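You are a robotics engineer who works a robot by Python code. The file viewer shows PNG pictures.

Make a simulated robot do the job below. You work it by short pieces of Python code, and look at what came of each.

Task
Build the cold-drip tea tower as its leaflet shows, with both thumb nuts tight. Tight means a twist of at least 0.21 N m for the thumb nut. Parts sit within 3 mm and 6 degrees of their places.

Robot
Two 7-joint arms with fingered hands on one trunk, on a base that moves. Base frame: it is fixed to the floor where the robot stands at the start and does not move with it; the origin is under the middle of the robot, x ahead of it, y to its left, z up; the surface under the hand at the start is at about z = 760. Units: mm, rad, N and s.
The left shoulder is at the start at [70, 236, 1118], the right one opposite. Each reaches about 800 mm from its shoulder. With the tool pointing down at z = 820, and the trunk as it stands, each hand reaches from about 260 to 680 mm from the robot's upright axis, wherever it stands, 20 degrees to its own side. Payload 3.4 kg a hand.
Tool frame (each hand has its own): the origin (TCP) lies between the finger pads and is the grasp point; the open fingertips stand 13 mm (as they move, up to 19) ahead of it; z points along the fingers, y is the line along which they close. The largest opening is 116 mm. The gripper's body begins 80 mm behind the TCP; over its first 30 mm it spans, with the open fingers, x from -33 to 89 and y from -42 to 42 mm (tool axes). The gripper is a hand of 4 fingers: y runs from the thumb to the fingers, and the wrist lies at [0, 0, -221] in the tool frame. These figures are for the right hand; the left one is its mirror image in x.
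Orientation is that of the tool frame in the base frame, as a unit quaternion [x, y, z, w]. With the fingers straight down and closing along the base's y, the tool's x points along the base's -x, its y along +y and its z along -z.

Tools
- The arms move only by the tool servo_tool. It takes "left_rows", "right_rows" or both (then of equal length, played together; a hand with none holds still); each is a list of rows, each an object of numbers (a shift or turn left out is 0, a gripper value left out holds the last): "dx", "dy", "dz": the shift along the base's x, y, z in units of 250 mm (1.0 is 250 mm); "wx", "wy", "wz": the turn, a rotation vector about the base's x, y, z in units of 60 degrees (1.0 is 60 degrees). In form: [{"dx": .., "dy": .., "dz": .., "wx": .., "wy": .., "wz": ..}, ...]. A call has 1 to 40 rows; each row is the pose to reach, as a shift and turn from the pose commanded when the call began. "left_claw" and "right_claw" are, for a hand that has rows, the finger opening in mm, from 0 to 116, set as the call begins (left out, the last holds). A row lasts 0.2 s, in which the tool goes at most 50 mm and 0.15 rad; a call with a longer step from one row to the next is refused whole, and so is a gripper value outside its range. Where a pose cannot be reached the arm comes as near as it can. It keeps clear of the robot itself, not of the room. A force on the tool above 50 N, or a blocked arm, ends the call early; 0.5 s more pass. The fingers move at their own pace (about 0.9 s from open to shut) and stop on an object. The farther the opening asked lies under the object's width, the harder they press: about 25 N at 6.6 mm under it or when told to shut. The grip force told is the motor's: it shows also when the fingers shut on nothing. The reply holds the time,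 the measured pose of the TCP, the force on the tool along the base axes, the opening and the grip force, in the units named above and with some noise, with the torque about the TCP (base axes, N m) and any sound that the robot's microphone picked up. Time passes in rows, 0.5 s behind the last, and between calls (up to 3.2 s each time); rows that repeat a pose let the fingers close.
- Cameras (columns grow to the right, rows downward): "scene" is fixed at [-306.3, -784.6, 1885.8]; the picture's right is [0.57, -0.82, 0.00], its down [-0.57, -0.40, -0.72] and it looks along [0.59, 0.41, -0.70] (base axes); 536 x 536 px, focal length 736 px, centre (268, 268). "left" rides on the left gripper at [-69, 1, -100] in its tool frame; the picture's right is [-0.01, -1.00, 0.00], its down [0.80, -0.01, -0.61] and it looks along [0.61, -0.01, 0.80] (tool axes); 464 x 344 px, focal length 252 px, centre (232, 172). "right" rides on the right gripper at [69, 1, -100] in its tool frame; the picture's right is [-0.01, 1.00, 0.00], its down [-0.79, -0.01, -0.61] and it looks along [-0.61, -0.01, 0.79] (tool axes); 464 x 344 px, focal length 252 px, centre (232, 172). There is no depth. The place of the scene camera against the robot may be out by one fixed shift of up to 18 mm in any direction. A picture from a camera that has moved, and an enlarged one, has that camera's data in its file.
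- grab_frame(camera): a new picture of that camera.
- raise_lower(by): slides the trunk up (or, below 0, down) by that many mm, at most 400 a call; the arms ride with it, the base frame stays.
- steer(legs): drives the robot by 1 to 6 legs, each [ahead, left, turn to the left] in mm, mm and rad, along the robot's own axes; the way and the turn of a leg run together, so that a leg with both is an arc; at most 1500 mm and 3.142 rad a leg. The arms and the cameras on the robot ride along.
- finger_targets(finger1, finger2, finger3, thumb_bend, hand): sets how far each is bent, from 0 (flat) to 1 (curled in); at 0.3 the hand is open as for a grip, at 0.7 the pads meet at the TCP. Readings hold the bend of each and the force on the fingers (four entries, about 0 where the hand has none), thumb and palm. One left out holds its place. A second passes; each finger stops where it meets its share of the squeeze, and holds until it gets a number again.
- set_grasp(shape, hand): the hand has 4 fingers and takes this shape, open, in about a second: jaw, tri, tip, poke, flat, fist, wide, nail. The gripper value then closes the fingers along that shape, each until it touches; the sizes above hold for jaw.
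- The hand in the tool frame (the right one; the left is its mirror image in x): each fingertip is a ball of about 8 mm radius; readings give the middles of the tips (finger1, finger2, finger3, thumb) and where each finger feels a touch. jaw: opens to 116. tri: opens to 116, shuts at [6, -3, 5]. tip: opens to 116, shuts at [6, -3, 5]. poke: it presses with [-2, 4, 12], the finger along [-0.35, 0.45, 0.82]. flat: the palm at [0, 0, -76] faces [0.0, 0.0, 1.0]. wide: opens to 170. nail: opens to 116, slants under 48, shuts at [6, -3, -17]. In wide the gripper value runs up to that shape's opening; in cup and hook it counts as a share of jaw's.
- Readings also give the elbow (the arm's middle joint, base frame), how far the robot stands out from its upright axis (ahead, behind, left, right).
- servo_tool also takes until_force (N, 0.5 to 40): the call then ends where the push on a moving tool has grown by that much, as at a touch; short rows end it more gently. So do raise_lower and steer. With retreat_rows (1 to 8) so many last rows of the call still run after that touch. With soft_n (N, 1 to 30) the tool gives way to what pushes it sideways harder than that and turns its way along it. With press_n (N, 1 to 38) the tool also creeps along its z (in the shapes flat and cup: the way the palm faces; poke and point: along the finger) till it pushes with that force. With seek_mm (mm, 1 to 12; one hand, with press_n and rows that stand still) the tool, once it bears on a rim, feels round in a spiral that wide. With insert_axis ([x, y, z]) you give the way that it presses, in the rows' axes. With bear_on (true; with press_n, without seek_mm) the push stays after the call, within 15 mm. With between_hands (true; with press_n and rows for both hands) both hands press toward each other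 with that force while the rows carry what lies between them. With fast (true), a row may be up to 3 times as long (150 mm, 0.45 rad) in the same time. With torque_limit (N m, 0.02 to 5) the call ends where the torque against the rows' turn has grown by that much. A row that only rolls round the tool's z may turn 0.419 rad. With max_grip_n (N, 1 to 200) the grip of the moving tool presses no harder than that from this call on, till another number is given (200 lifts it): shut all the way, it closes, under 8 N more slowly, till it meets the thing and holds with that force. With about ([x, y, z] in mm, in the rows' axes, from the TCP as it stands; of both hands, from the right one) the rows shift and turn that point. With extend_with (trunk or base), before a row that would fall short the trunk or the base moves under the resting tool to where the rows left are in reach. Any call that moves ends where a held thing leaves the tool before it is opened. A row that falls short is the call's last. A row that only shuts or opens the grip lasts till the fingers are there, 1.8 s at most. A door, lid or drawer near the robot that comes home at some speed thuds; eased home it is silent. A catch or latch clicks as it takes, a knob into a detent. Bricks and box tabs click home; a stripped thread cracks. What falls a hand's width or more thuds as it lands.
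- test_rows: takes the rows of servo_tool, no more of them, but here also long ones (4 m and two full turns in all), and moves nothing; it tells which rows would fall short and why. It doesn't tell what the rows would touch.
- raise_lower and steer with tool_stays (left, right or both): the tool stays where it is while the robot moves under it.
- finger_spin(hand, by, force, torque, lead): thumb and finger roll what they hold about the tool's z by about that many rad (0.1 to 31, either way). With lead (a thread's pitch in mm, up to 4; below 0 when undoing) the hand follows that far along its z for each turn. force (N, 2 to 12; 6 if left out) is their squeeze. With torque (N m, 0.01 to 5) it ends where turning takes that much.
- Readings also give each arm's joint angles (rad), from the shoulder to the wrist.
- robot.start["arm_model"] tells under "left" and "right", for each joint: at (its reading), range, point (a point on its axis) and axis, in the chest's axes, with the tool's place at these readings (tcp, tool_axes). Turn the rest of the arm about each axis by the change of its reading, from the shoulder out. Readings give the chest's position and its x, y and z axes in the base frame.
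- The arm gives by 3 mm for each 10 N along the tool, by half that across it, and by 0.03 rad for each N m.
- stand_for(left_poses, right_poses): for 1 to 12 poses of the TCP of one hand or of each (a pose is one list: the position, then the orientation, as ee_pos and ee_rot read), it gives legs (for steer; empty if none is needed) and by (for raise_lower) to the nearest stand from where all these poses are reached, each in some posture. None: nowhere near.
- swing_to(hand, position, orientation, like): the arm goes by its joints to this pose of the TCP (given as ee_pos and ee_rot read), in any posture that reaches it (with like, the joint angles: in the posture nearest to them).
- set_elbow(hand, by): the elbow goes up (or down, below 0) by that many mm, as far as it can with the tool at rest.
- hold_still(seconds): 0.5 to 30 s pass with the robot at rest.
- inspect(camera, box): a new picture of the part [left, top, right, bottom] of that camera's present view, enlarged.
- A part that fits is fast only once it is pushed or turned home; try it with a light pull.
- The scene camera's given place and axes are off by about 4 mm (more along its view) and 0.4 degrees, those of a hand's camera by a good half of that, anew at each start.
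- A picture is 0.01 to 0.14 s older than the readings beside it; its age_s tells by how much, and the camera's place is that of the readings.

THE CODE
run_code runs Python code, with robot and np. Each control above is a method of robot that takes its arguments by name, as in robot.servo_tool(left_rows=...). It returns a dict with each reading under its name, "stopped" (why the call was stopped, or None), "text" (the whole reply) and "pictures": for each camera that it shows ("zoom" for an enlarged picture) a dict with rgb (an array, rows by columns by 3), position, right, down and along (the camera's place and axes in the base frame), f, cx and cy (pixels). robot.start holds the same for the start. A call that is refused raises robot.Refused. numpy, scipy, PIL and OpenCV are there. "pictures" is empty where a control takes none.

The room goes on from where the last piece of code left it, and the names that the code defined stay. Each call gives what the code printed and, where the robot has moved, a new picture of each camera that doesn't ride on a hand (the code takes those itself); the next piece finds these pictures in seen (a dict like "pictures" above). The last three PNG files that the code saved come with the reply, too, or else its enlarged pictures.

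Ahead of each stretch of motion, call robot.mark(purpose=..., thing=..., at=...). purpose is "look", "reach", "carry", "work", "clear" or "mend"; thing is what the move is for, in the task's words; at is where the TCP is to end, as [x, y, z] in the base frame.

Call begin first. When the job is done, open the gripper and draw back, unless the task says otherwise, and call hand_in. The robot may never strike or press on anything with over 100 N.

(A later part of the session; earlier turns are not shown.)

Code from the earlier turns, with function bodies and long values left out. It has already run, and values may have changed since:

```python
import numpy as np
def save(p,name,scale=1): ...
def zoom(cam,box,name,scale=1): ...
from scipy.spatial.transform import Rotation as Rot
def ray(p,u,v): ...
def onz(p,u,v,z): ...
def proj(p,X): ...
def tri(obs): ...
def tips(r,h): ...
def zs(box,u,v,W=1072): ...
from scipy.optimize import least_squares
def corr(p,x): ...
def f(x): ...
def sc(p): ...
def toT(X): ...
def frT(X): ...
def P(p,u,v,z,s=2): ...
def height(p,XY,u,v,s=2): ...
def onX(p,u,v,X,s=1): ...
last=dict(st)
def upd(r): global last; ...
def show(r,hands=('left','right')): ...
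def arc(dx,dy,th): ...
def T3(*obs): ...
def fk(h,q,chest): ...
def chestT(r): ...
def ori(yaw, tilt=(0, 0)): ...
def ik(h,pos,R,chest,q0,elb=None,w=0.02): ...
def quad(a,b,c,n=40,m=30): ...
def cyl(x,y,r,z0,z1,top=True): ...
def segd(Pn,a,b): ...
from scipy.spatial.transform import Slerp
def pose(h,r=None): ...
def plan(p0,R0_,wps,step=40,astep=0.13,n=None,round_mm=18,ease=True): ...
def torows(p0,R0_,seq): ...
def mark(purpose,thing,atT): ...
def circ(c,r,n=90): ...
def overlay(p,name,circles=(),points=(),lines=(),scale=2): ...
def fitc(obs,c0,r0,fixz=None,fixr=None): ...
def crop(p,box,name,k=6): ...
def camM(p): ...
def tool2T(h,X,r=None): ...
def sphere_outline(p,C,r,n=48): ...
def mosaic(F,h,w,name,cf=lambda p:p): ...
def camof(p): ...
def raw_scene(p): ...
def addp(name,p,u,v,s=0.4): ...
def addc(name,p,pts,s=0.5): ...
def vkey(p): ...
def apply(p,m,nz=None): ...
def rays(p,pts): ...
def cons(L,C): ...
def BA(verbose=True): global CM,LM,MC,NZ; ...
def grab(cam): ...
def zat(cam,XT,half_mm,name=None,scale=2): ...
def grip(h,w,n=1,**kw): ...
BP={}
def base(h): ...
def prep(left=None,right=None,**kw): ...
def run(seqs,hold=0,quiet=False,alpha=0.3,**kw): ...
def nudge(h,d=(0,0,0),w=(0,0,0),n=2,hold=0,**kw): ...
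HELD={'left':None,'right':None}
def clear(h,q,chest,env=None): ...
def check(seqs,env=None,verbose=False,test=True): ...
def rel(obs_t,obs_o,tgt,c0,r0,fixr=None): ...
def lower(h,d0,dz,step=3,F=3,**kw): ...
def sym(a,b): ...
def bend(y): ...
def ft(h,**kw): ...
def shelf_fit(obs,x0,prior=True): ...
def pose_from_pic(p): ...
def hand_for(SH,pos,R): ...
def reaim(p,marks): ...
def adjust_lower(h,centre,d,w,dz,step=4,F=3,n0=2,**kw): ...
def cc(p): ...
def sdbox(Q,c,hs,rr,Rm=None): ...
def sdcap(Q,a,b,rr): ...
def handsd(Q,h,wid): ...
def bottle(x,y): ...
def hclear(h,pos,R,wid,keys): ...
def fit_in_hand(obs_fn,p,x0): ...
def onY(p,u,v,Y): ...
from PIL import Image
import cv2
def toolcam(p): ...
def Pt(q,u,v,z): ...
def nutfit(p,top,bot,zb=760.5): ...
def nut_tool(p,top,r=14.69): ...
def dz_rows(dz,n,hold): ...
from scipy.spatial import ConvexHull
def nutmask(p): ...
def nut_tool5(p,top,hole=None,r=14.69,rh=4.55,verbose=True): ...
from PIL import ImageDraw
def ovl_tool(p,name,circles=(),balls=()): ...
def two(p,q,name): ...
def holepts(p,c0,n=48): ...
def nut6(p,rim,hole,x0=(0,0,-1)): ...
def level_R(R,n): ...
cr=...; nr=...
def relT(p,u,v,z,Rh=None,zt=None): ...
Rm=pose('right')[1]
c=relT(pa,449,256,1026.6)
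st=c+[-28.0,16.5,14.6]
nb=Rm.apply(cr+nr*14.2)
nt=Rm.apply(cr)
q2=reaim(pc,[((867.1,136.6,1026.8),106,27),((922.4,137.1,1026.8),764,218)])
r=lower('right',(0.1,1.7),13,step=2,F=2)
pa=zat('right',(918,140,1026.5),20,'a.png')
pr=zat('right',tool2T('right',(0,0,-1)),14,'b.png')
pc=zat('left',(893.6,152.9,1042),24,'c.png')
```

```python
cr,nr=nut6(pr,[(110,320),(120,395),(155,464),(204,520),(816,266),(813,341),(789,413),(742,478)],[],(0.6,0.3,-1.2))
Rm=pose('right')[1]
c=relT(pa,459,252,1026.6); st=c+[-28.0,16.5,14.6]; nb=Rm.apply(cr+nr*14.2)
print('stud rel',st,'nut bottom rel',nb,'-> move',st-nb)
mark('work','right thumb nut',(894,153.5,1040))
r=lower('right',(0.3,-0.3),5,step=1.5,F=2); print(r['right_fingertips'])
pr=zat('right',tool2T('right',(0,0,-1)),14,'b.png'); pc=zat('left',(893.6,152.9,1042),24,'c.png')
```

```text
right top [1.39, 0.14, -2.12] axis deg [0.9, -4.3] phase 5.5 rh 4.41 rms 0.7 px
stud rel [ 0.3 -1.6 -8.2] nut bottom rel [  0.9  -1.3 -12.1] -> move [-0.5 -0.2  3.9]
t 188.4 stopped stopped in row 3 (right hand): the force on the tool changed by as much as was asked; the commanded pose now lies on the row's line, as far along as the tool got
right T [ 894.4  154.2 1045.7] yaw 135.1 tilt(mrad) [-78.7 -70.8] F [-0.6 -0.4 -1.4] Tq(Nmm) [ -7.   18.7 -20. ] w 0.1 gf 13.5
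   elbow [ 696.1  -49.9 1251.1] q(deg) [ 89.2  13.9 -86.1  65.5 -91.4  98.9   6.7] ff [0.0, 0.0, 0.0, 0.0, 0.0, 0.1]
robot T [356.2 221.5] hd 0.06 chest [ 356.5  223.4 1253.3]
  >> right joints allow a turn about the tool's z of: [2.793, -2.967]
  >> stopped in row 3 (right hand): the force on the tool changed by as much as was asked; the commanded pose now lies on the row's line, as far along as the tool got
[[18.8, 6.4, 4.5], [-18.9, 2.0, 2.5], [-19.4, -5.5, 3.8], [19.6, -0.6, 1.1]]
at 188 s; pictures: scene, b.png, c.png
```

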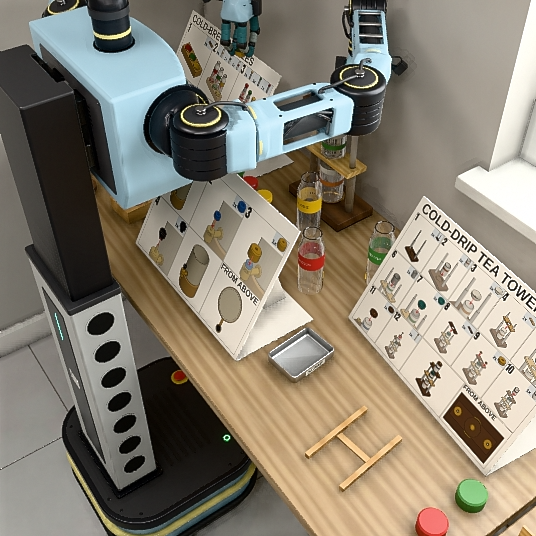

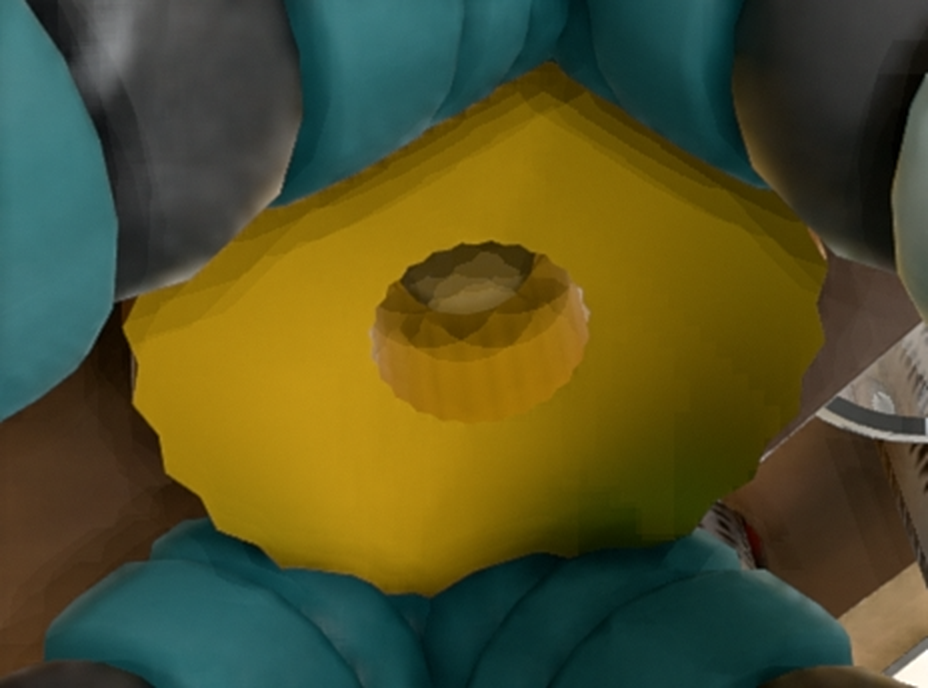

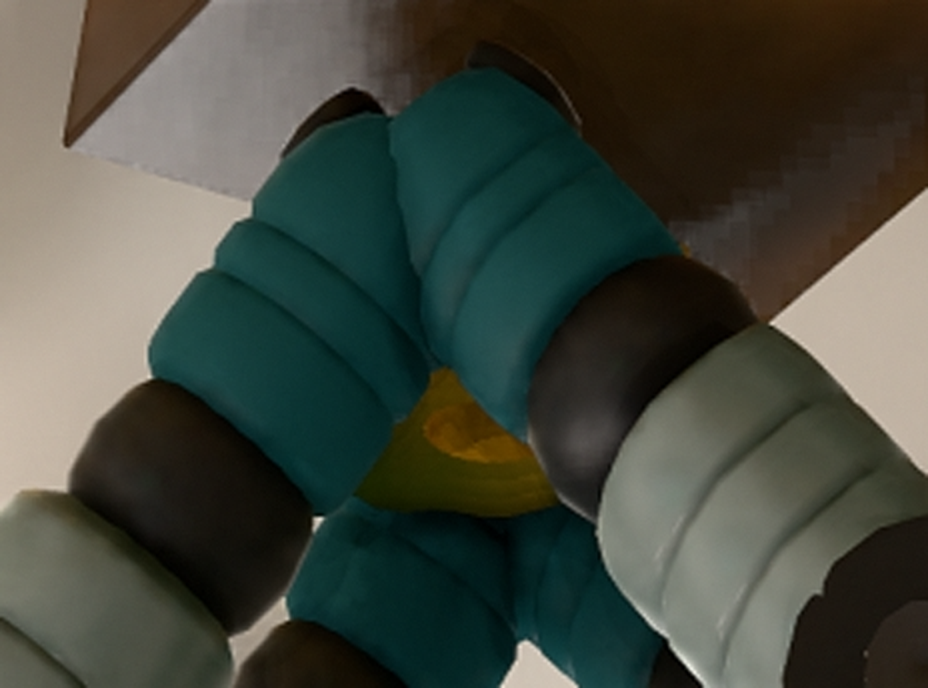

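```python
r=lower('right',(0,0),3.5,step=1.2,F=3); print(r['right_fingertips'])
pr=zat('right',tool2T('right',(0,0,-1)),14,'b.png'); pc=zat('left',(893.6,152.9,1042),24,'c.png')
```

```text
t 189.7 stopped stopped in row 3 (right hand): the force on the tool changed by as much as was asked; the commanded pose now lies on the row's line, as far along as the tool got
right T [ 894.5  154.3 1045.6] yaw 135.1 tilt(mrad) [-78.7 -70.8] F [ 0.3 -2.1 -0.2] Tq(Nmm) [ 19.8 -24.6 -20. ] w 0.1 gf 13.8
   elbow [ 696.1  -49.9 1251.1] q(deg) [ 89.2  13.9 -86.1  65.4 -91.4  98.8   6.6] ff [0.0, 0.0, 0.1, 0.0, 0.0, 0.0]
robot T [356.2 221.5] hd 0.06 chest [ 356.3  223.4 1253.3]
  >> right joints allow a turn about the tool's z of: [2.793, -2.967]
  >> stopped in row 3 (right hand): the force on the tool changed by as much as was asked; the commanded pose now lies on the row's line, as far along as the tool got
[[20.0, 6.4, 4.8], [-18.9, 2.0, 2.5], [-19.4, -5.5, 3.8], [20.4, 0.2, 0.9]]
at 190 s; pictures: scene, b.png, c.png
```

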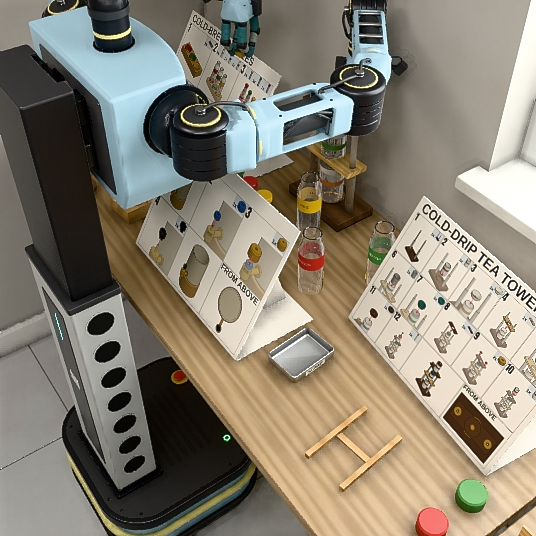

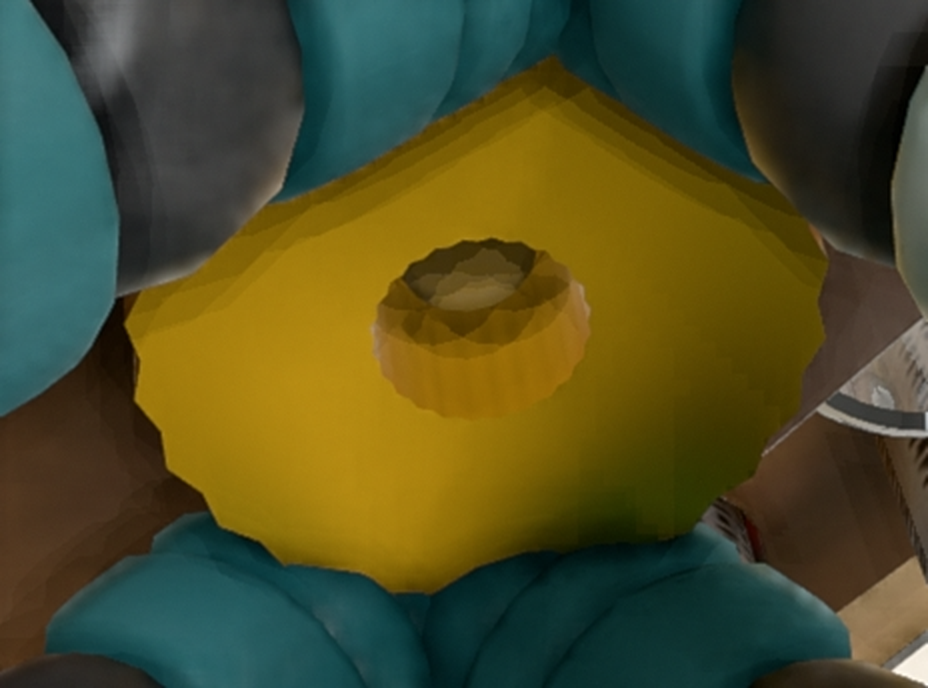

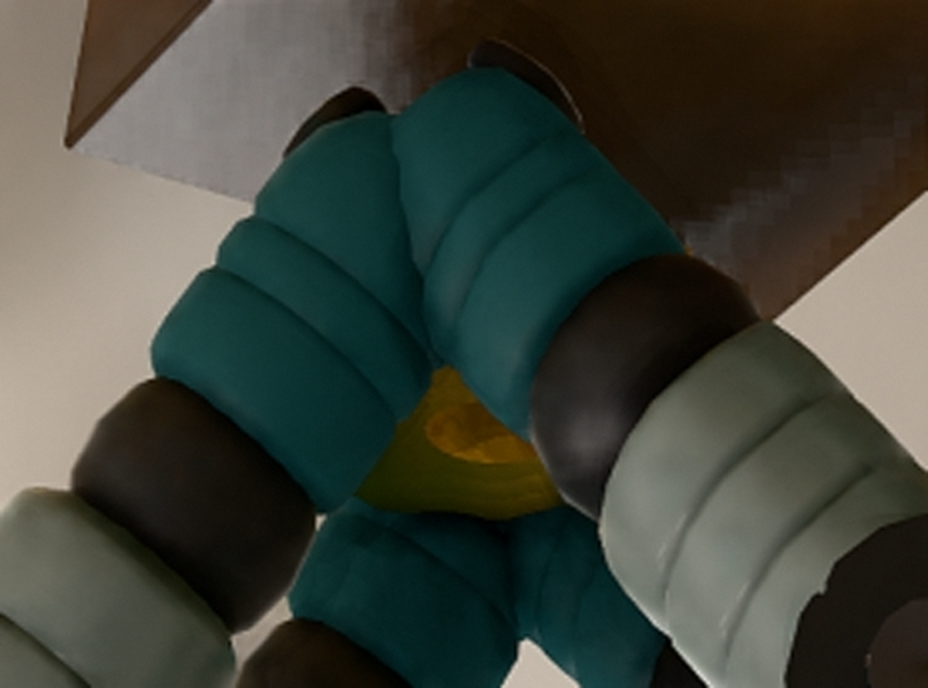

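```python
BP.clear(); p0,R0=pose('right'); c=p0+[0.7,-1.3,0]
n=20; th=np.radians(-155)*np.cumsum([0.6]+[1]*(n-2)+[0.6])/(n-0.8)
sq={'right':[(c+Rot.from_euler('z',t).apply(p0-c),Rot.from_euler('z',t)*R0) for t in th]}
HELD['right']=[]; check(sq)
r=run(sq,press_n=2,torque_limit=0.15); print(r['right_fingertips'])
pr=zat('right',tool2T('right',(0,0,-1)),14,'b.png'); pc=zat('left',(893.6,152.9,1042),24,'c.png')
```

```text
right 20 rows; min clear [((2, 'f19-1', 'posts'), 16, np.float64(0.0)), ((2, 'f19-1', 'posts'), 17, np.float64(0.0)), ((2, 'f19-1', 'posts'), 18, np.float64(0.0))] max err 0.0 end q [ 87.  24. -83.  79. -93.  89. 164.] elbow [ 688.  -99. 1241.]
test: ['every row is in reach']
t 194.3 stopped None
right T [ 894.8  152.  1044.2] yaw -19.9 tilt(mrad) [33.5 98. ] F [-2.   3.1  1. ] Tq(Nmm) [ 16.3 -15.3  30. ] w 0.1 gf 14.0
   elbow [ 682.8  -97.7 1241.6] q(deg) [ 86.2  24.2 -82.5  78.8 -92.9  89.4 164.3] ff [0.0, 0.0, 0.0, 0.0, 0.0, 0.0]
robot T [356.2 221.5] hd 0.06 chest [ 355.2  223.  1253.7]
  >> right joints allow a turn about the tool's z of: [0.175, -5.76]
[[19.5, 5.7, 4.3], [-18.9, 2.0, 2.5], [-19.4, -5.5, 3.8], [20.4, 0.2, 0.9]]
at 194 s; pictures: scene, b.png, c.png
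```

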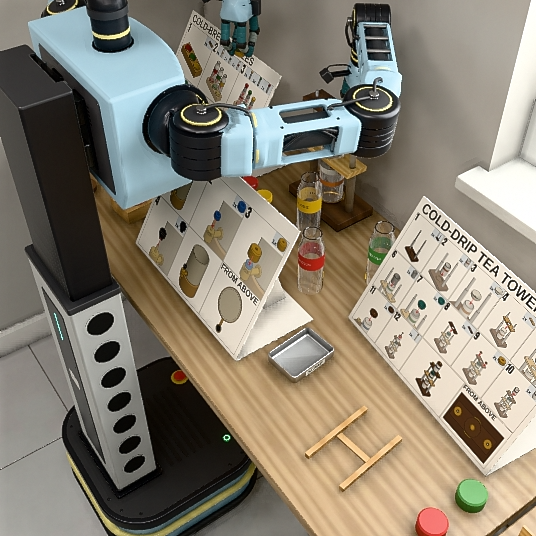

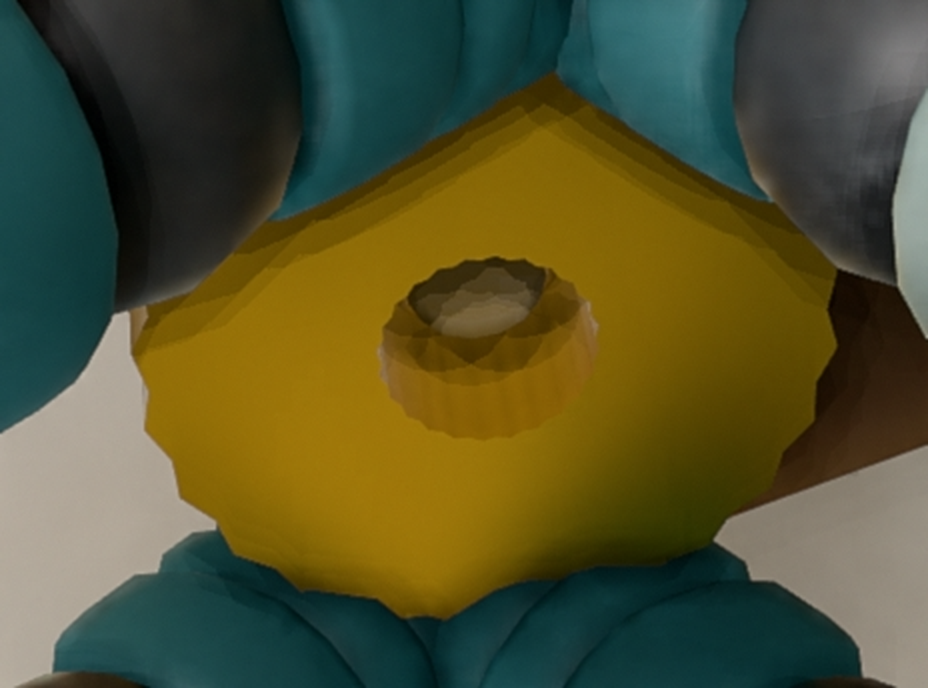

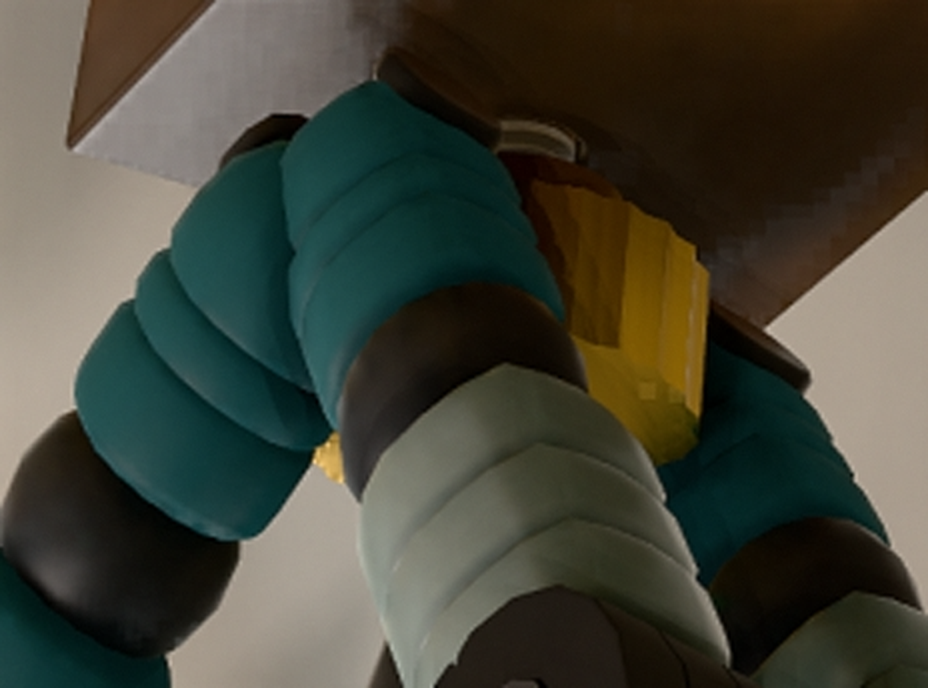

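```python
def rollseq(p0,p1,R0,ang,amax=0.40):
    n=int(np.ceil(abs(ang)/amax+0.8)); v=np.array([0.6]+[1]*(n-2)+[0.6]); s=np.cumsum(v)/v.sum()
    return [(p0+(p1-p0)*t,Rot.from_euler('z',ang*t)*R0) for t in s]
def yawof(R): M=R.as_matrix(); return np.degrees(np.arctan2(-M[1,0],-M[0,0]))
BP.clear(); p0,R0=pose('right'); y0=yawof(R0)
cR=np.array([894.3,153.4,1047.0])
sq={'right':[(0.5*(p0+cR),Slerp([0,1],Rot.concatenate([R0,ori(y0)]))(0.5)),(cR,ori(y0))]+rollseq(cR,cR,ori(y0),np.radians(140-y0))}
try: check(sq)
except robot.Refused as e: print('refused',e)
r=run(sq,right_claw=22); print(r['right_fingertips'])
pr=zat('right',tool2T('right',(0,0,-1)),26,'b.png'); pc=zat('left',(893.6,152.9,1042),24,'c.png')
```

```text
right 10 rows; min clear [((4, 'f-191', 'posts'), 9, np.float64(0.0)), ((4, 'f19-1', 'posts'), 0, np.float64(0.0)), ((4, 'f19-1', 'posts'), 1, np.float64(0.0))] max err 0.0 end q [ 89.  19. -86.  74. -92.  93.   4.] elbow [ 694.  -76. 1252.]
test: ['every row is in reach']
t 197.0 stopped None
right T [ 896.2  152.4 1045.6] yaw 139.9 tilt(mrad) [-8.2 -0.6] F [-0.1 -0.1  0.9] Tq(Nmm) [41.   4.6 20. ] w 21.9 gf 0.0
   elbow [ 691.3  -75.1 1246.1] q(deg) [ 88.9  19.3 -85.5  73.1 -91.8  93.7   3.9] ff [0.1, 0.1, 0.1, 0.1, 0.1, 0.0]
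robot T [356.2 221.5] hd 0.06 chest [ 357.6  224.2 1255. ]
  >> right joints allow a turn about the tool's z of: [2.967, -2.967]
[[19.4, 18.0, 4.6], [-19.3, 18.6, 4.7], [-19.0, -18.6, 4.8], [19.2, -18.6, 5.7]]
at 197 s; pictures: scene, b.png, c.png
```

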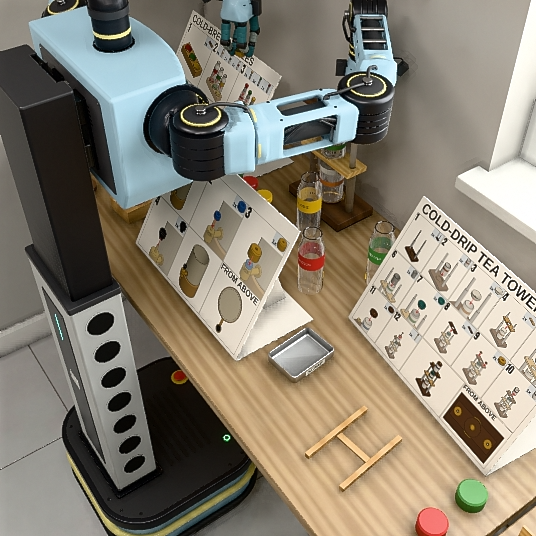

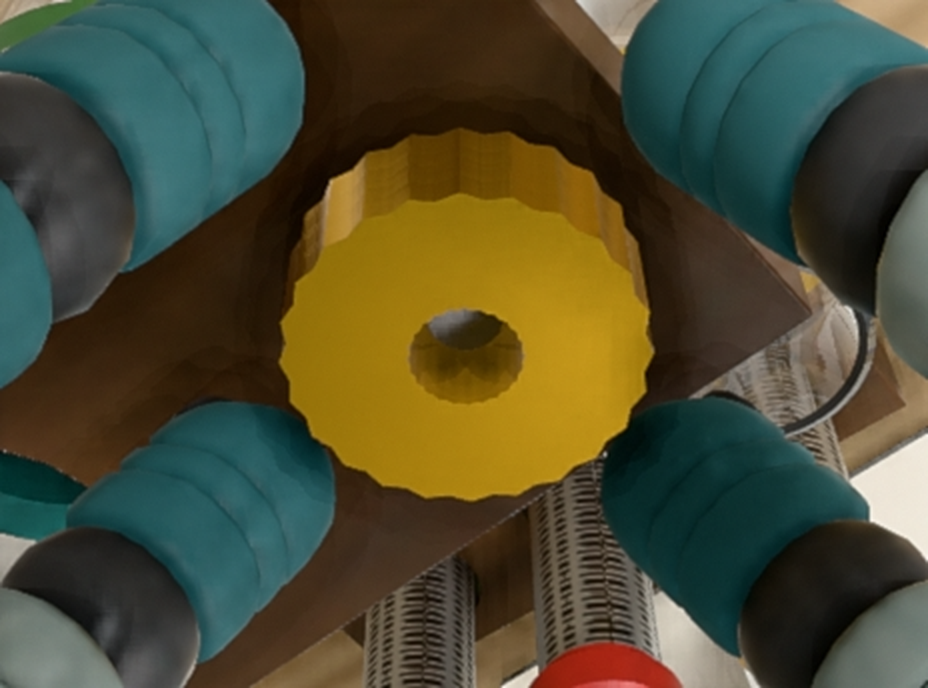

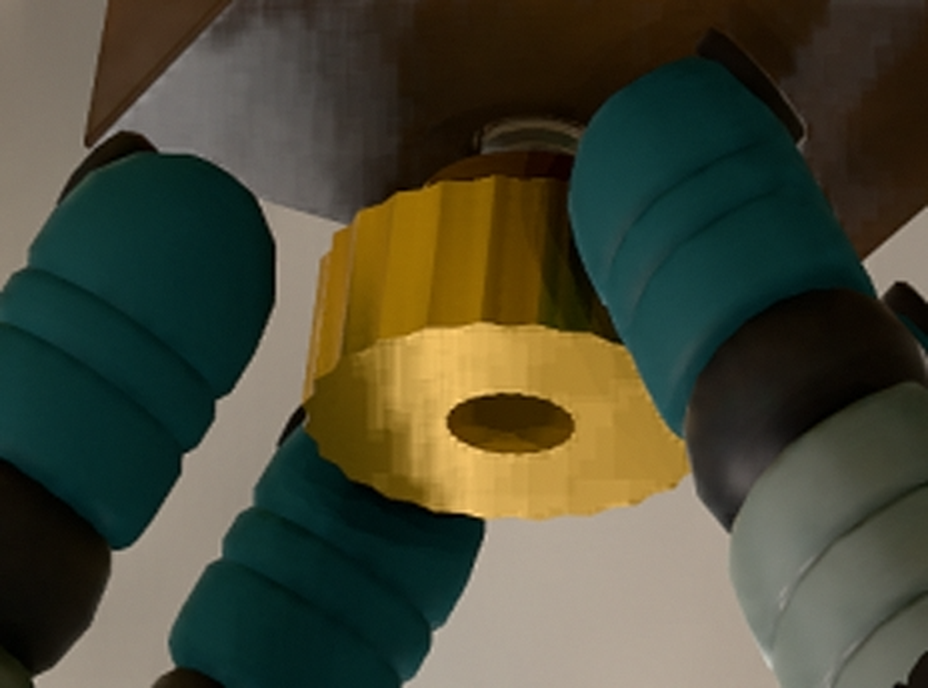

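```python
rimR=[(466,193),(516,199),(563,214),(604,240),(633,274),(651,312),(654,351),(645,389),(627,424),(597,454),(560,478),(519,493),(475,501),(429,497),(387,486),(347,466),(315,438),(291,403),(279,366),(279,326),(293,288),(324,247),(364,221),(415,201)]
cr,nr=nut6(pr,rimR,[],(0,0,-1)); print('nut rel',pose('right')[1].apply(cr),tool2T('right',cr))
def nut_auto(p,x0=(0,0,-1),dbg=None):
    """silhouette fit of the level knurled band; returns top centre in tool frame"""
    a=p['rgb'].astype(float); m=((a[...,2]<0.36*a[...,0])&(a[...,0]>60)&(a[...,0]>a[...,1])&(a[...,1]>0.58*a[...,0])).astype(np.uint8)
    m=cv2.morphologyEx(m,cv2.MORPH_CLOSE,np.ones((3,3),np.uint8)); m=cv2.morphologyEx(m,cv2.MORPH_OPEN,np.ones((5,5),np.uint8)); n,lab,st,ce=cv2.connectedComponentsWithStats(m)
    q=toolcam(p); u0=proj(q,np.array(x0,float)+[0,9,0]).astype(int); k=1+np.argmax(st[1:,4]*(np.hypot(*(ce[1:]-u0).T)<130))
    cs=max(cv2.findContours((lab==k).astype(np.uint8),cv2.RETR_EXTERNAL,cv2.CHAIN_APPROX_NONE)[0],key=len)[::3,0,:]+0.5
    t=np.linspace(0,2*np.pi,90,endpoint=False); C=np.c_[np.cos(t),np.sin(t),0*t]*14.0
    def hull(x): U=proj(q,np.r_[x+C,x+C+[0,0,9.9]]); return ConvexHull(U)
    def f(x): H=hull(x); return (cs@H.equations[:,:2].T+H.equations[:,2]).max(1)
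    s=least_squares(f,x0,loss='cauchy',f_scale=1.0,diff_step=None,x_scale=1.0)
    if dbg:
        im=Image.fromarray(p['rgb']); d=ImageDraw.Draw(im); [d.point(tuple(c),fill='red') for c in cs]; H=hull(s.x); d.polygon([tuple(v) for v in H.points[H.vertices]],outline='white'); im.resize((928,688)).save(dbg)
    return s.x,float(np.mean(np.abs(s.fun)<1.5))
print(nut_auto(pr,dbg='a.png'))
q2=reaim(pc,[((867.1,136.6,1026.8),86,146)]); print(height(q2,(894.3,153.6),510,423))
```

```text
right top [-0.67, 0.11, -0.67] axis deg [1.1, -1.8] phase 13.8 rh 4.41 rms 1.6 px
nut rel [-0.6  0.3  0.7] [ 895.6  152.8 1046.3]
(array([-0.5,  0. , -0.9]), 0.7674418604651163)
reaim [[-0.9, -0.2, -0.3]]
[ 894.4  153.7 1046.1]
at 197 s; pictures: a.png
```

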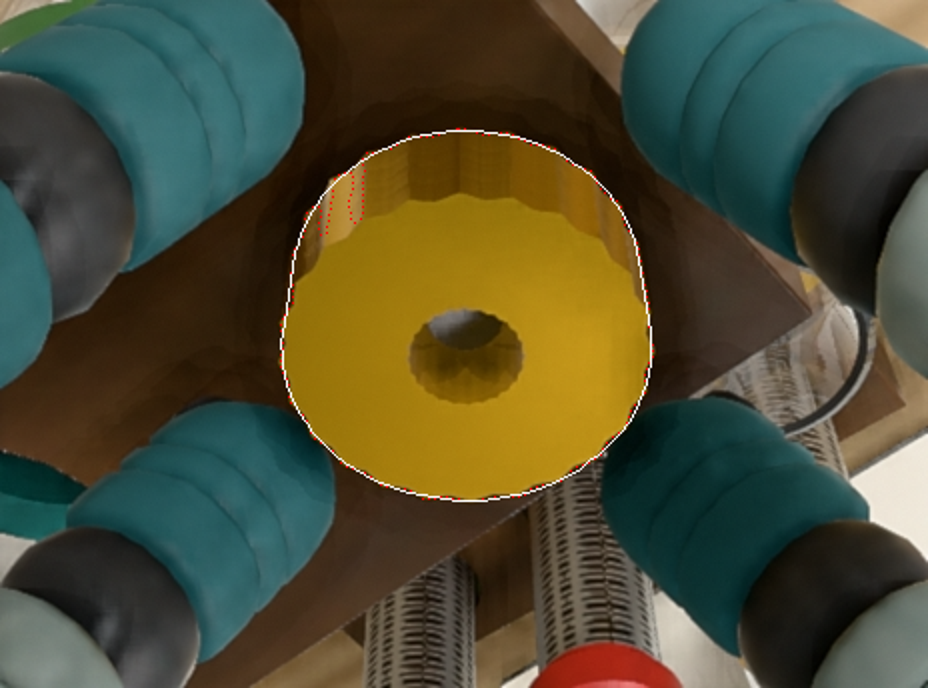

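```python
def brief(r,h):
    p,R=pose(h,r); print('  t',r['time'],'T',p,'yaw %.0f'%yawof(R),'F',toT(r[h+'_wrist_force']),'Tz',r[h+'_torque'][2],'w',r[h+'_grip_width'],'J7 %.0f'%np.degrees(r[h+'_joint angles'][6]),'ff',r[h+'_finger forces'][:5],r['stopped'] or '',[l for l in r['text'].split('\n') if 'sound' in l or 'heard' in l or 'click' in l or 'crack' in l])
def turn(h,deg,d=(0,0,0),grip_n=12,tq=0.12,pitch=1.25):
    p,R=base(h); p1=p+np.array(d,float); sq={h:[(p1,R)]+rollseq(p1,p1+[0,0,-pitch*deg/360],R,-np.radians(deg))}
    r=run(sq,quiet=True,alpha=0,**{h+'_claw':0},max_grip_n=grip_n,torque_limit=tq); brief(r,h); return r
def back(h,yaw,d=(0,0,0),w=22):
    p,R=base(h); p1=p+np.array(d,float); a=(yaw-yawof(R))%360
    sq={h:[(p,R)]+rollseq(p,p1,R,np.radians(a))}
    r=run(sq,quiet=True,alpha=0,**{h+'_claw':w}); brief(r,h); return r
def look_nut(h):
    p=zat(h,tool2T(h,(0,0,-1)),26); x,fr=nut_auto(p); print('  nut in tool',x,'fit %.2f'%fr,'rel',pose(h)[1].apply(x),'top',tool2T(h,x)); return p,x
for i in range(2):
    r=turn('right',160,d=(-0.7,0.6,0) if i==0 else (0,0,0))
    if r['stopped']: break
    back('right',140); pr,x=look_nut('right')
save(pr,'b.png',2); pc=zat('left',(893.6,152.9,1042),24,'c.png')
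```

```text
t 200.1 T [ 894.4  153.9 1044.8] yaw -20 F [ 0.7  0.1 -0.5] Tz 0.04 w 0.0 J7 165 ff [11.4, 9.1, 9.3, 0.1, 7.0]  []
  t 203.2 T [ 894.   153.9 1045. ] yaw 140 F [ 0.6  0.  -0.8] Tz -0.02 w 21.9 J7 4 ff [0.1, 0.1, 0.1, 0.1, 0.0]  []
  nut in tool [ 0.8  0.2 -1.2] fit 0.73 rel [ 0.5 -0.7  1.2] top [ 894.6  153.2 1046.2]
  t 206.3 T [ 894.4  155.2 1044.6] yaw -20 F [-0.2 -1.2 -0.6] Tz 0.02 w 0.1 J7 165 ff [19.2, 8.5, 9.2, 0.1, 0.1]  []
  t 209.4 T [ 893.6  153.2 1045.8] yaw 140 F [ 0.5 -0.7  0.1] Tz 0.04 w 22.9 J7 4 ff [0.1, 0.0, 0.1, 0.1, 0.0]  []
  nut in tool [ 1.1  0.2 -1.2] fit 0.72 rel [ 0.7 -0.8  1.2] top [ 894.3  152.4 1047. ]
at 209 s; pictures: scene, b.png, c.png
```

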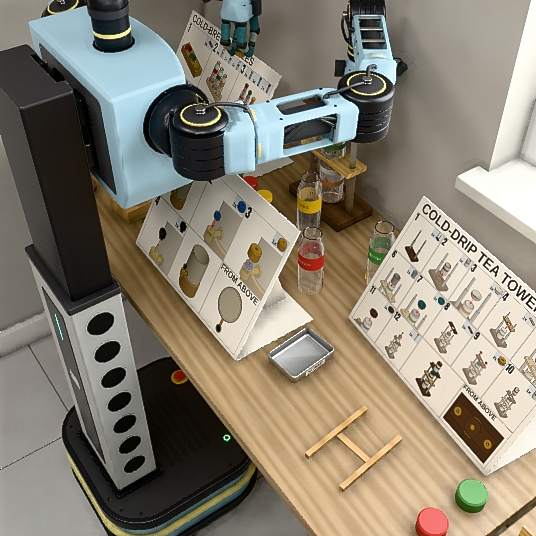

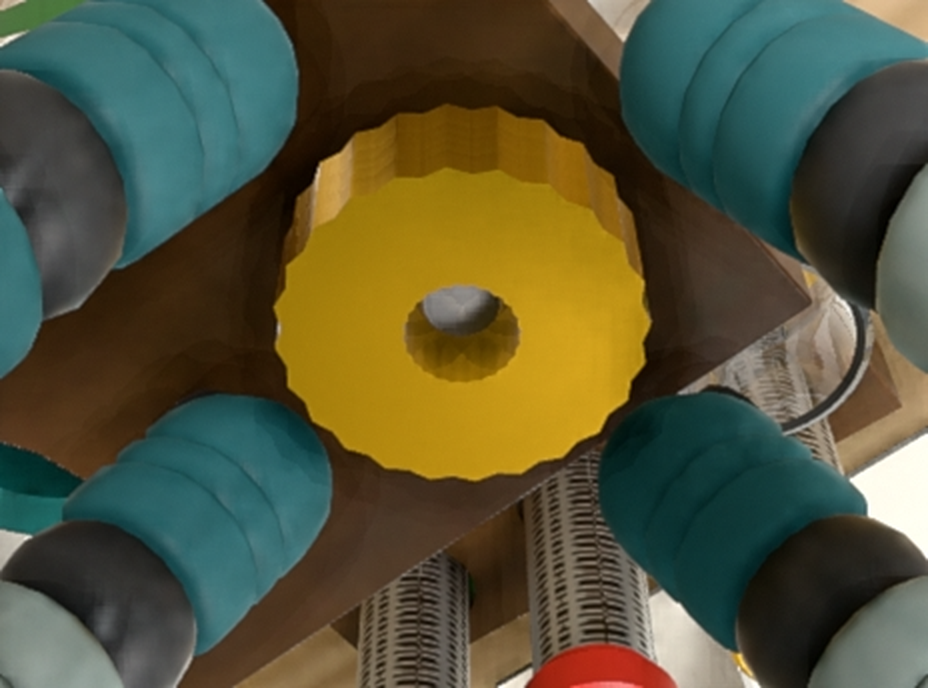

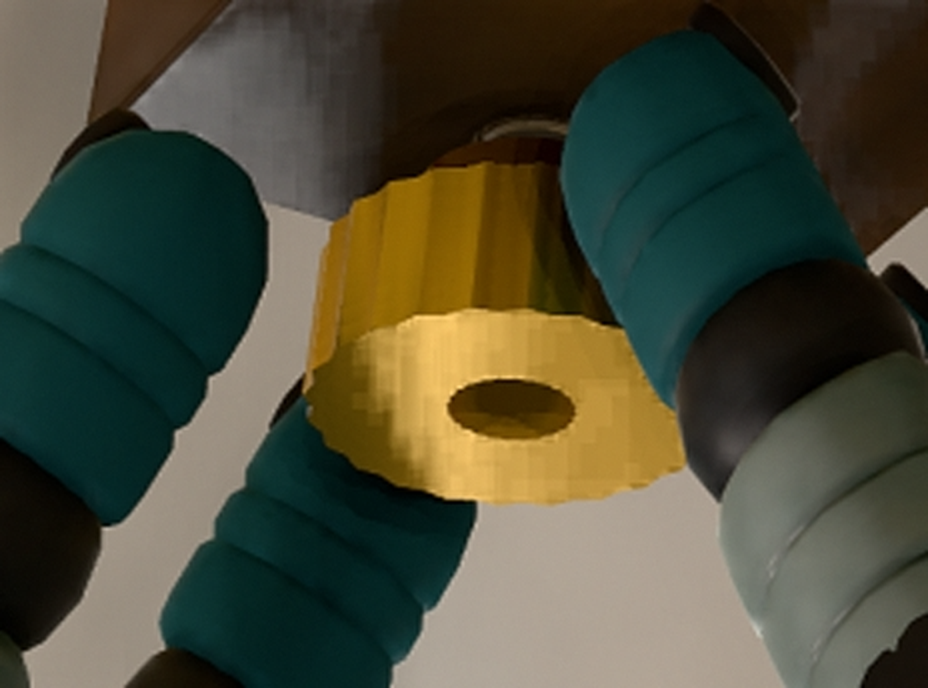

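```python
for i in range(6):
    r=turn('right',160,pitch=0 if x[2]<-0.1 else 1.25)
    if r['stopped']: break
    back('right',140); pr,x=look_nut('right')
save(pr,'b.png',2); pc=zat('left',(893.6,152.9,1042),24,'c.png')
```

```text
t 212.5 T [ 894.7  154.1 1044.6] yaw -20 F [-0.6 -0.6 -0.2] Tz 0.03 w 0.0 J7 165 ff [11.4, 7.5, 10.1, 0.0, 6.6]  []
  t 215.6 T [ 895.5  154.6 1044.5] yaw 140 F [ 0.6  0.3 -0.2] Tz 0.04 w 21.5 J7 4 ff [0.0, 0.1, 0.0, 0.1, 0.1]  []
  nut in tool [ 0.9  1.  -0.8] fit 0.71 rel [ 0.  -1.4  0.8] top [ 895.5  153.3 1045.3]
  t 218.7 T [ 893.5  153.5 1044. ] yaw -20 F [-2.7 -1.1 -0.6] Tz 0.02 w 0.0 J7 164 ff [0.0, 0.0, 0.0, 0.1, 0.1]  []
  t 221.8 T [ 895.1  155.4 1044.8] yaw 140 F [-0.4 -0.8  0.2] Tz -0.02 w 22.9 J7 4 ff [0.1, 0.1, 0.0, 0.0, 0.1]  []
  nut in tool [1.4 1.2 0.2] fit 0.81 rel [ 0.3 -1.9 -0.3] top [ 895.4  153.6 1044.5]
  t 224.9 T [ 894.3  153.9 1043. ] yaw -20 F [ 0.6 -2.1 -0.3] Tz -0.03 w 0.0 J7 165 ff [0.0, 8.8, 10.0, 0.0, 0.0]  []
  t 228.0 T [ 894.7  153.6 1044.5] yaw 140 F [-0.1  0.1  0.9] Tz -0.03 w 21.9 J7 4 ff [0.0, 0.0, 0.0, 0.0, 0.0]  []
  nut in tool [0.1 0.1 0.3] fit 0.75 rel [ 0.  -0.2 -0.3] top [ 894.7  153.4 1044.2]
  t 231.1 T [ 894.7  154.9 1044.1] yaw -20 F [-0.5 -0.3 -0.7] Tz 0.01 w 0.0 J7 165 ff [13.6, 9.1, 9.6, 0.0, 6.6]  []
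  t 234.2 T [ 894.4  155.1 1044.6] yaw 140 F [-0.2 -0.5 -0.8] Tz 0.01 w 21.6 J7 4 ff [0.0, 0.0, 0.1, 0.0, 0.0]  []
  nut in tool [1.3 0.7 0. ] fit 0.65 rel [ 0.5 -1.4 -0. ] top [ 894.9  153.7 1044.6]
  t 237.3 T [ 894.   152.9 1042.9] yaw -20 F [ 0.4  0.6 -0.2] Tz 0.0 w 0.2 J7 164 ff [0.0, 8.4, 6.6, 0.0, 0.1]  []
  t 240.4 T [ 894.1  153.5 1043.1] yaw 140 F [-0.4  0.  -0.9] Tz 0.02 w 21.9 J7 4 ff [0.0, 0.0, 0.0, 0.0, 0.0]  []
  nut in tool [ 0.8  0.8 -1.1] fit 0.72 rel [ 0.1 -1.1  1.1] top [ 894.2  152.4 1044.2]
  t 243.5 T [ 894.1  153.2 1043. ] yaw -20 F [-0.2 -1.6  0.3] Tz 0.05 w 0.0 J7 164 ff [0.1, 7.7, 7.6, 0.1, 0.0]  []
  t 246.6 T [ 895.   155.2 1043.3] yaw 140 F [-0.1 -1.5  0.3] Tz 0.02 w 22.0 J7 4 ff [0.0, 0.0, 0.1, 0.1, 0.0]  []
  nut in tool [0.9 1.3 0.6] fit 0.79 rel [-0.2 -1.5 -0.6] top [ 894.9  153.7 1042.7]
at 247 s; pictures: scene, b.png, c.png
```

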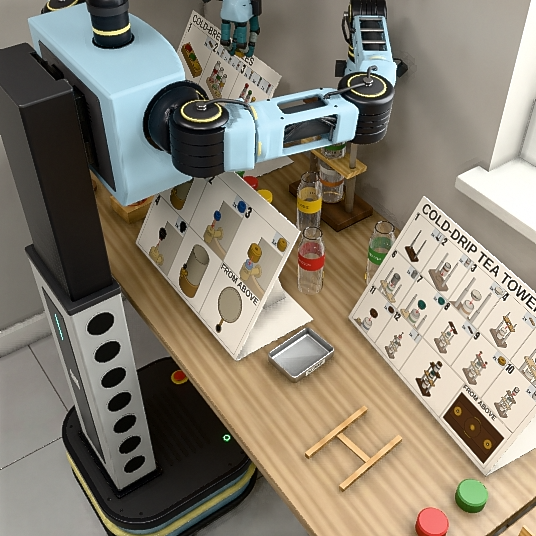

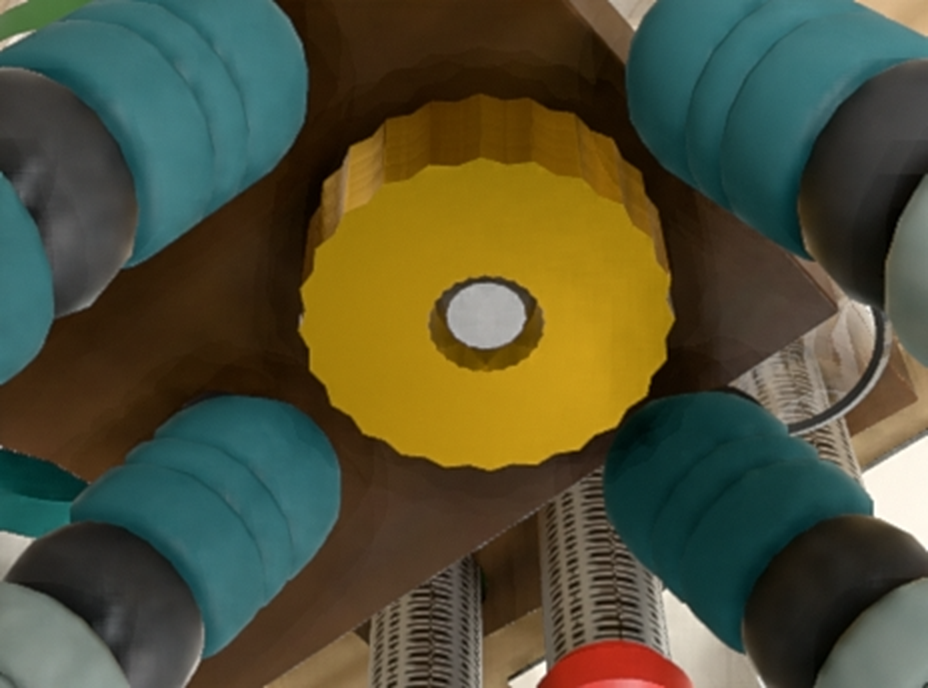

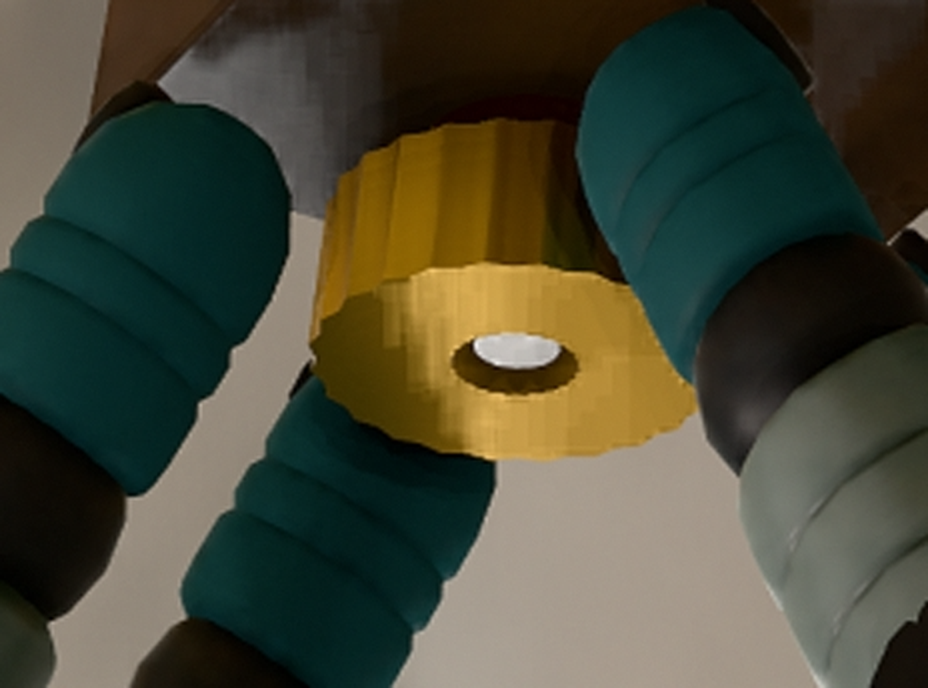

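```python
def turn(h,deg,d=(0,0,0),grip_n=12,tq=0.12,pitch=1.25,amax=0.4,first=1):
    p,R=base(h); p1=p+np.array(d,float); sq={h:[(p1,R)]*first+rollseq(p1,p1+[0,0,-pitch*deg/360],R,-np.radians(deg),amax)}
    r=run(sq,quiet=True,alpha=0,**{h+'_claw':0},max_grip_n=grip_n,torque_limit=tq); brief(r,h); return r
for i in range(5):
    r=turn('right',160,d=(0,-0.4,0) if i==0 else (0,0,0),pitch=0 if x[2]<-0.1 else 1.25,amax=0.4 if i==0 else 0.25)
    if r['stopped']: break
    back('right',140); pr,x=look_nut('right')
print(last['text'])
pr=zat('right',tool2T('right',(0,0,-1)),20,'b.png'); pc=zat('left',(893.6,152.9,1042),30,'c.png')
```

```text
t 249.8 T [ 893.5  152.2 1042.3] yaw -17 F [ 0.  -2.1 -0.3] Tz 0.03 w 0.0 J7 161 ff [0.1, 0.1, 0.1, 0.0, 0.0] stopped in row 9 (right hand): the torque grew by the amount asked; the commanded pose is now the measured one []
time: 249.8
left_ee_pos: [875.1, 121.9, 1116.6]
left_ee_rot: [0.775, -0.632, 0.002, 0.0]
left_wrist_force: [-0.5, -0.5, -1.2]
left_torque: [0.02, 0.02, -0.04]
left_grip_width: 0.0
left_gripper_force: 14.3
left_shape: tip
left_bend: [0.72, 0.74, 0.71, 0.75]
left_finger forces: [0.1, 0.0, 0.0, 0.1, 0.0, 0.0]
left_fingertips: [[-18.6, 4.9, 2.8], [19.3, 1.9, 0.4], [19.1, -6.4, 4.2], [-19.1, -2.2, 2.6]]
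left_joint angles: [1.775, 0.955, -1.553, 1.998, -1.391, 1.686, 1.607]
left_elbow: [792.9, 414.9, 1298.3]
right_ee_pos: [890.5, -168.8, 1042.3]
right_ee_rot: [0.319, 0.948, -0.001, 0.001]
right_wrist_force: [-0.7, -2.0, -0.3]
right_torque: [-0.01, 0.05, 0.03]
right_grip_width: 0.0
right_gripper_force: 12.2
right_shape: tip
right_bend: [0.72, 0.71, 0.74, 0.71]
right_finger forces: [0.1, 0.1, 0.1, 0.0, 0.0, 0.0]
right_fingertips: [[19.0, 3.8, 3.1], [-19.4, 6.1, 4.5], [-19.2, -0.7, 1.8], [20.3, -3.6, 2.7]]
right_joint angles: [1.484, 0.335, -1.424, 1.293, -1.688, 1.662, 2.812]
right_elbow: [621.1, -311.9, 1241.8]
right joints allow a turn about the tool's z of: [0.175, -5.76]
trunk travel left (down, up): [-767.0, 173.0]
robot x, y, heading: [411.1, 83.4, -0.355]
stands out: [590.0, 263.0, 506.0, 368.0]
chest position: [413.0, 84.0, 1261.6]
chest axes: [[0.9382, -0.346, -0.0032], [0.346, 0.9382, -0.0003], [0.0031, -0.0008, 1.0]]
stopped in row 9 (right hand): the torque grew by the amount asked; the commanded pose is now the measured one
at 250 s; pictures: scene, b.png, c.png
```

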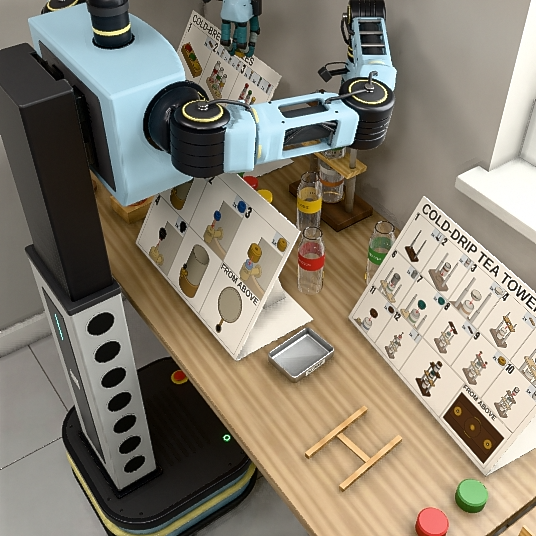

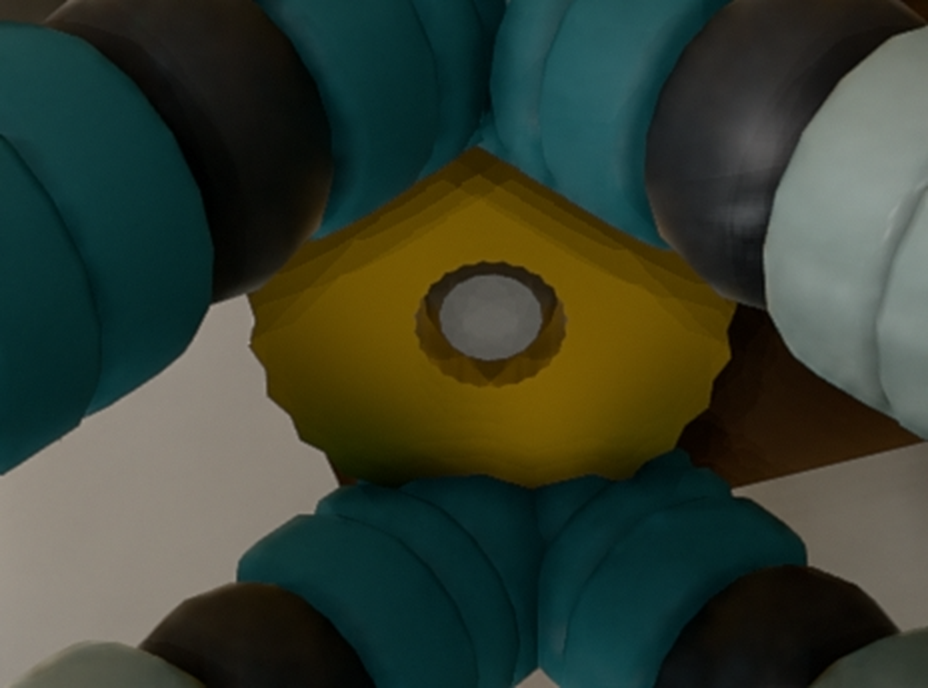

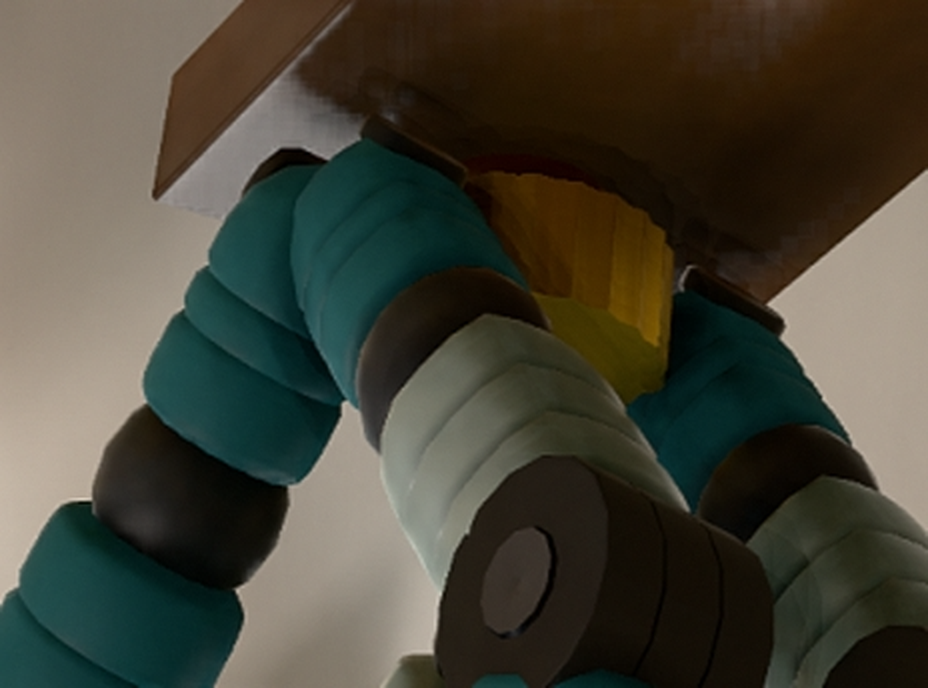

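```python
back('right',120); pr,x=look_nut('right'); save(pr,'a.png',2); pc0=zat('left',(893.6,152.9,1042),24,'c.png')
d=pose('right')[1].apply(x-[0.8,0.4,-0.3]); print(d)
r=turn('right',90,d=(d[0]*0.7,d[1]*0.7,min(0,d[2])*0.5),grip_n=22,tq=0.29,pitch=0,amax=0.07); print(r['right_fingertips'],r['right_torque'])
pr2=zat('right',tool2T('right',(0,0,-1)),20,'b.png')
```

```text
t 252.7 T [ 893.9  152.  1042.1] yaw 120 F [0.3 0.3 0.5] Tz 0.02 w 22.5 J7 24 ff [0.1, 0.0, 0.0, 0.1, 0.0]  []
  nut in tool [ 0.2  0.2 -0.6] fit 0.53 rel [-0.1 -0.3  0.6] top [ 893.8  151.7 1042.7]
[-0.1  0.6  0.3]
  t 262.5 T [ 891.7  157.4 1044.5] yaw 30 F [-3.6  5.2  2.7] Tz 0.1 w 0.0 J7 114 ff [0.0, 0.0, 0.0, 0.0, 0.1]  []
[[19.0, 5.7, 4.6], [-19.8, 6.0, 4.9], [-18.9, 1.7, -0.3], [19.4, -1.3, 1.2]] [-0.03, 0.01, 0.1]
at 263 s; pictures: scene, a.png, c.png, b.png
```

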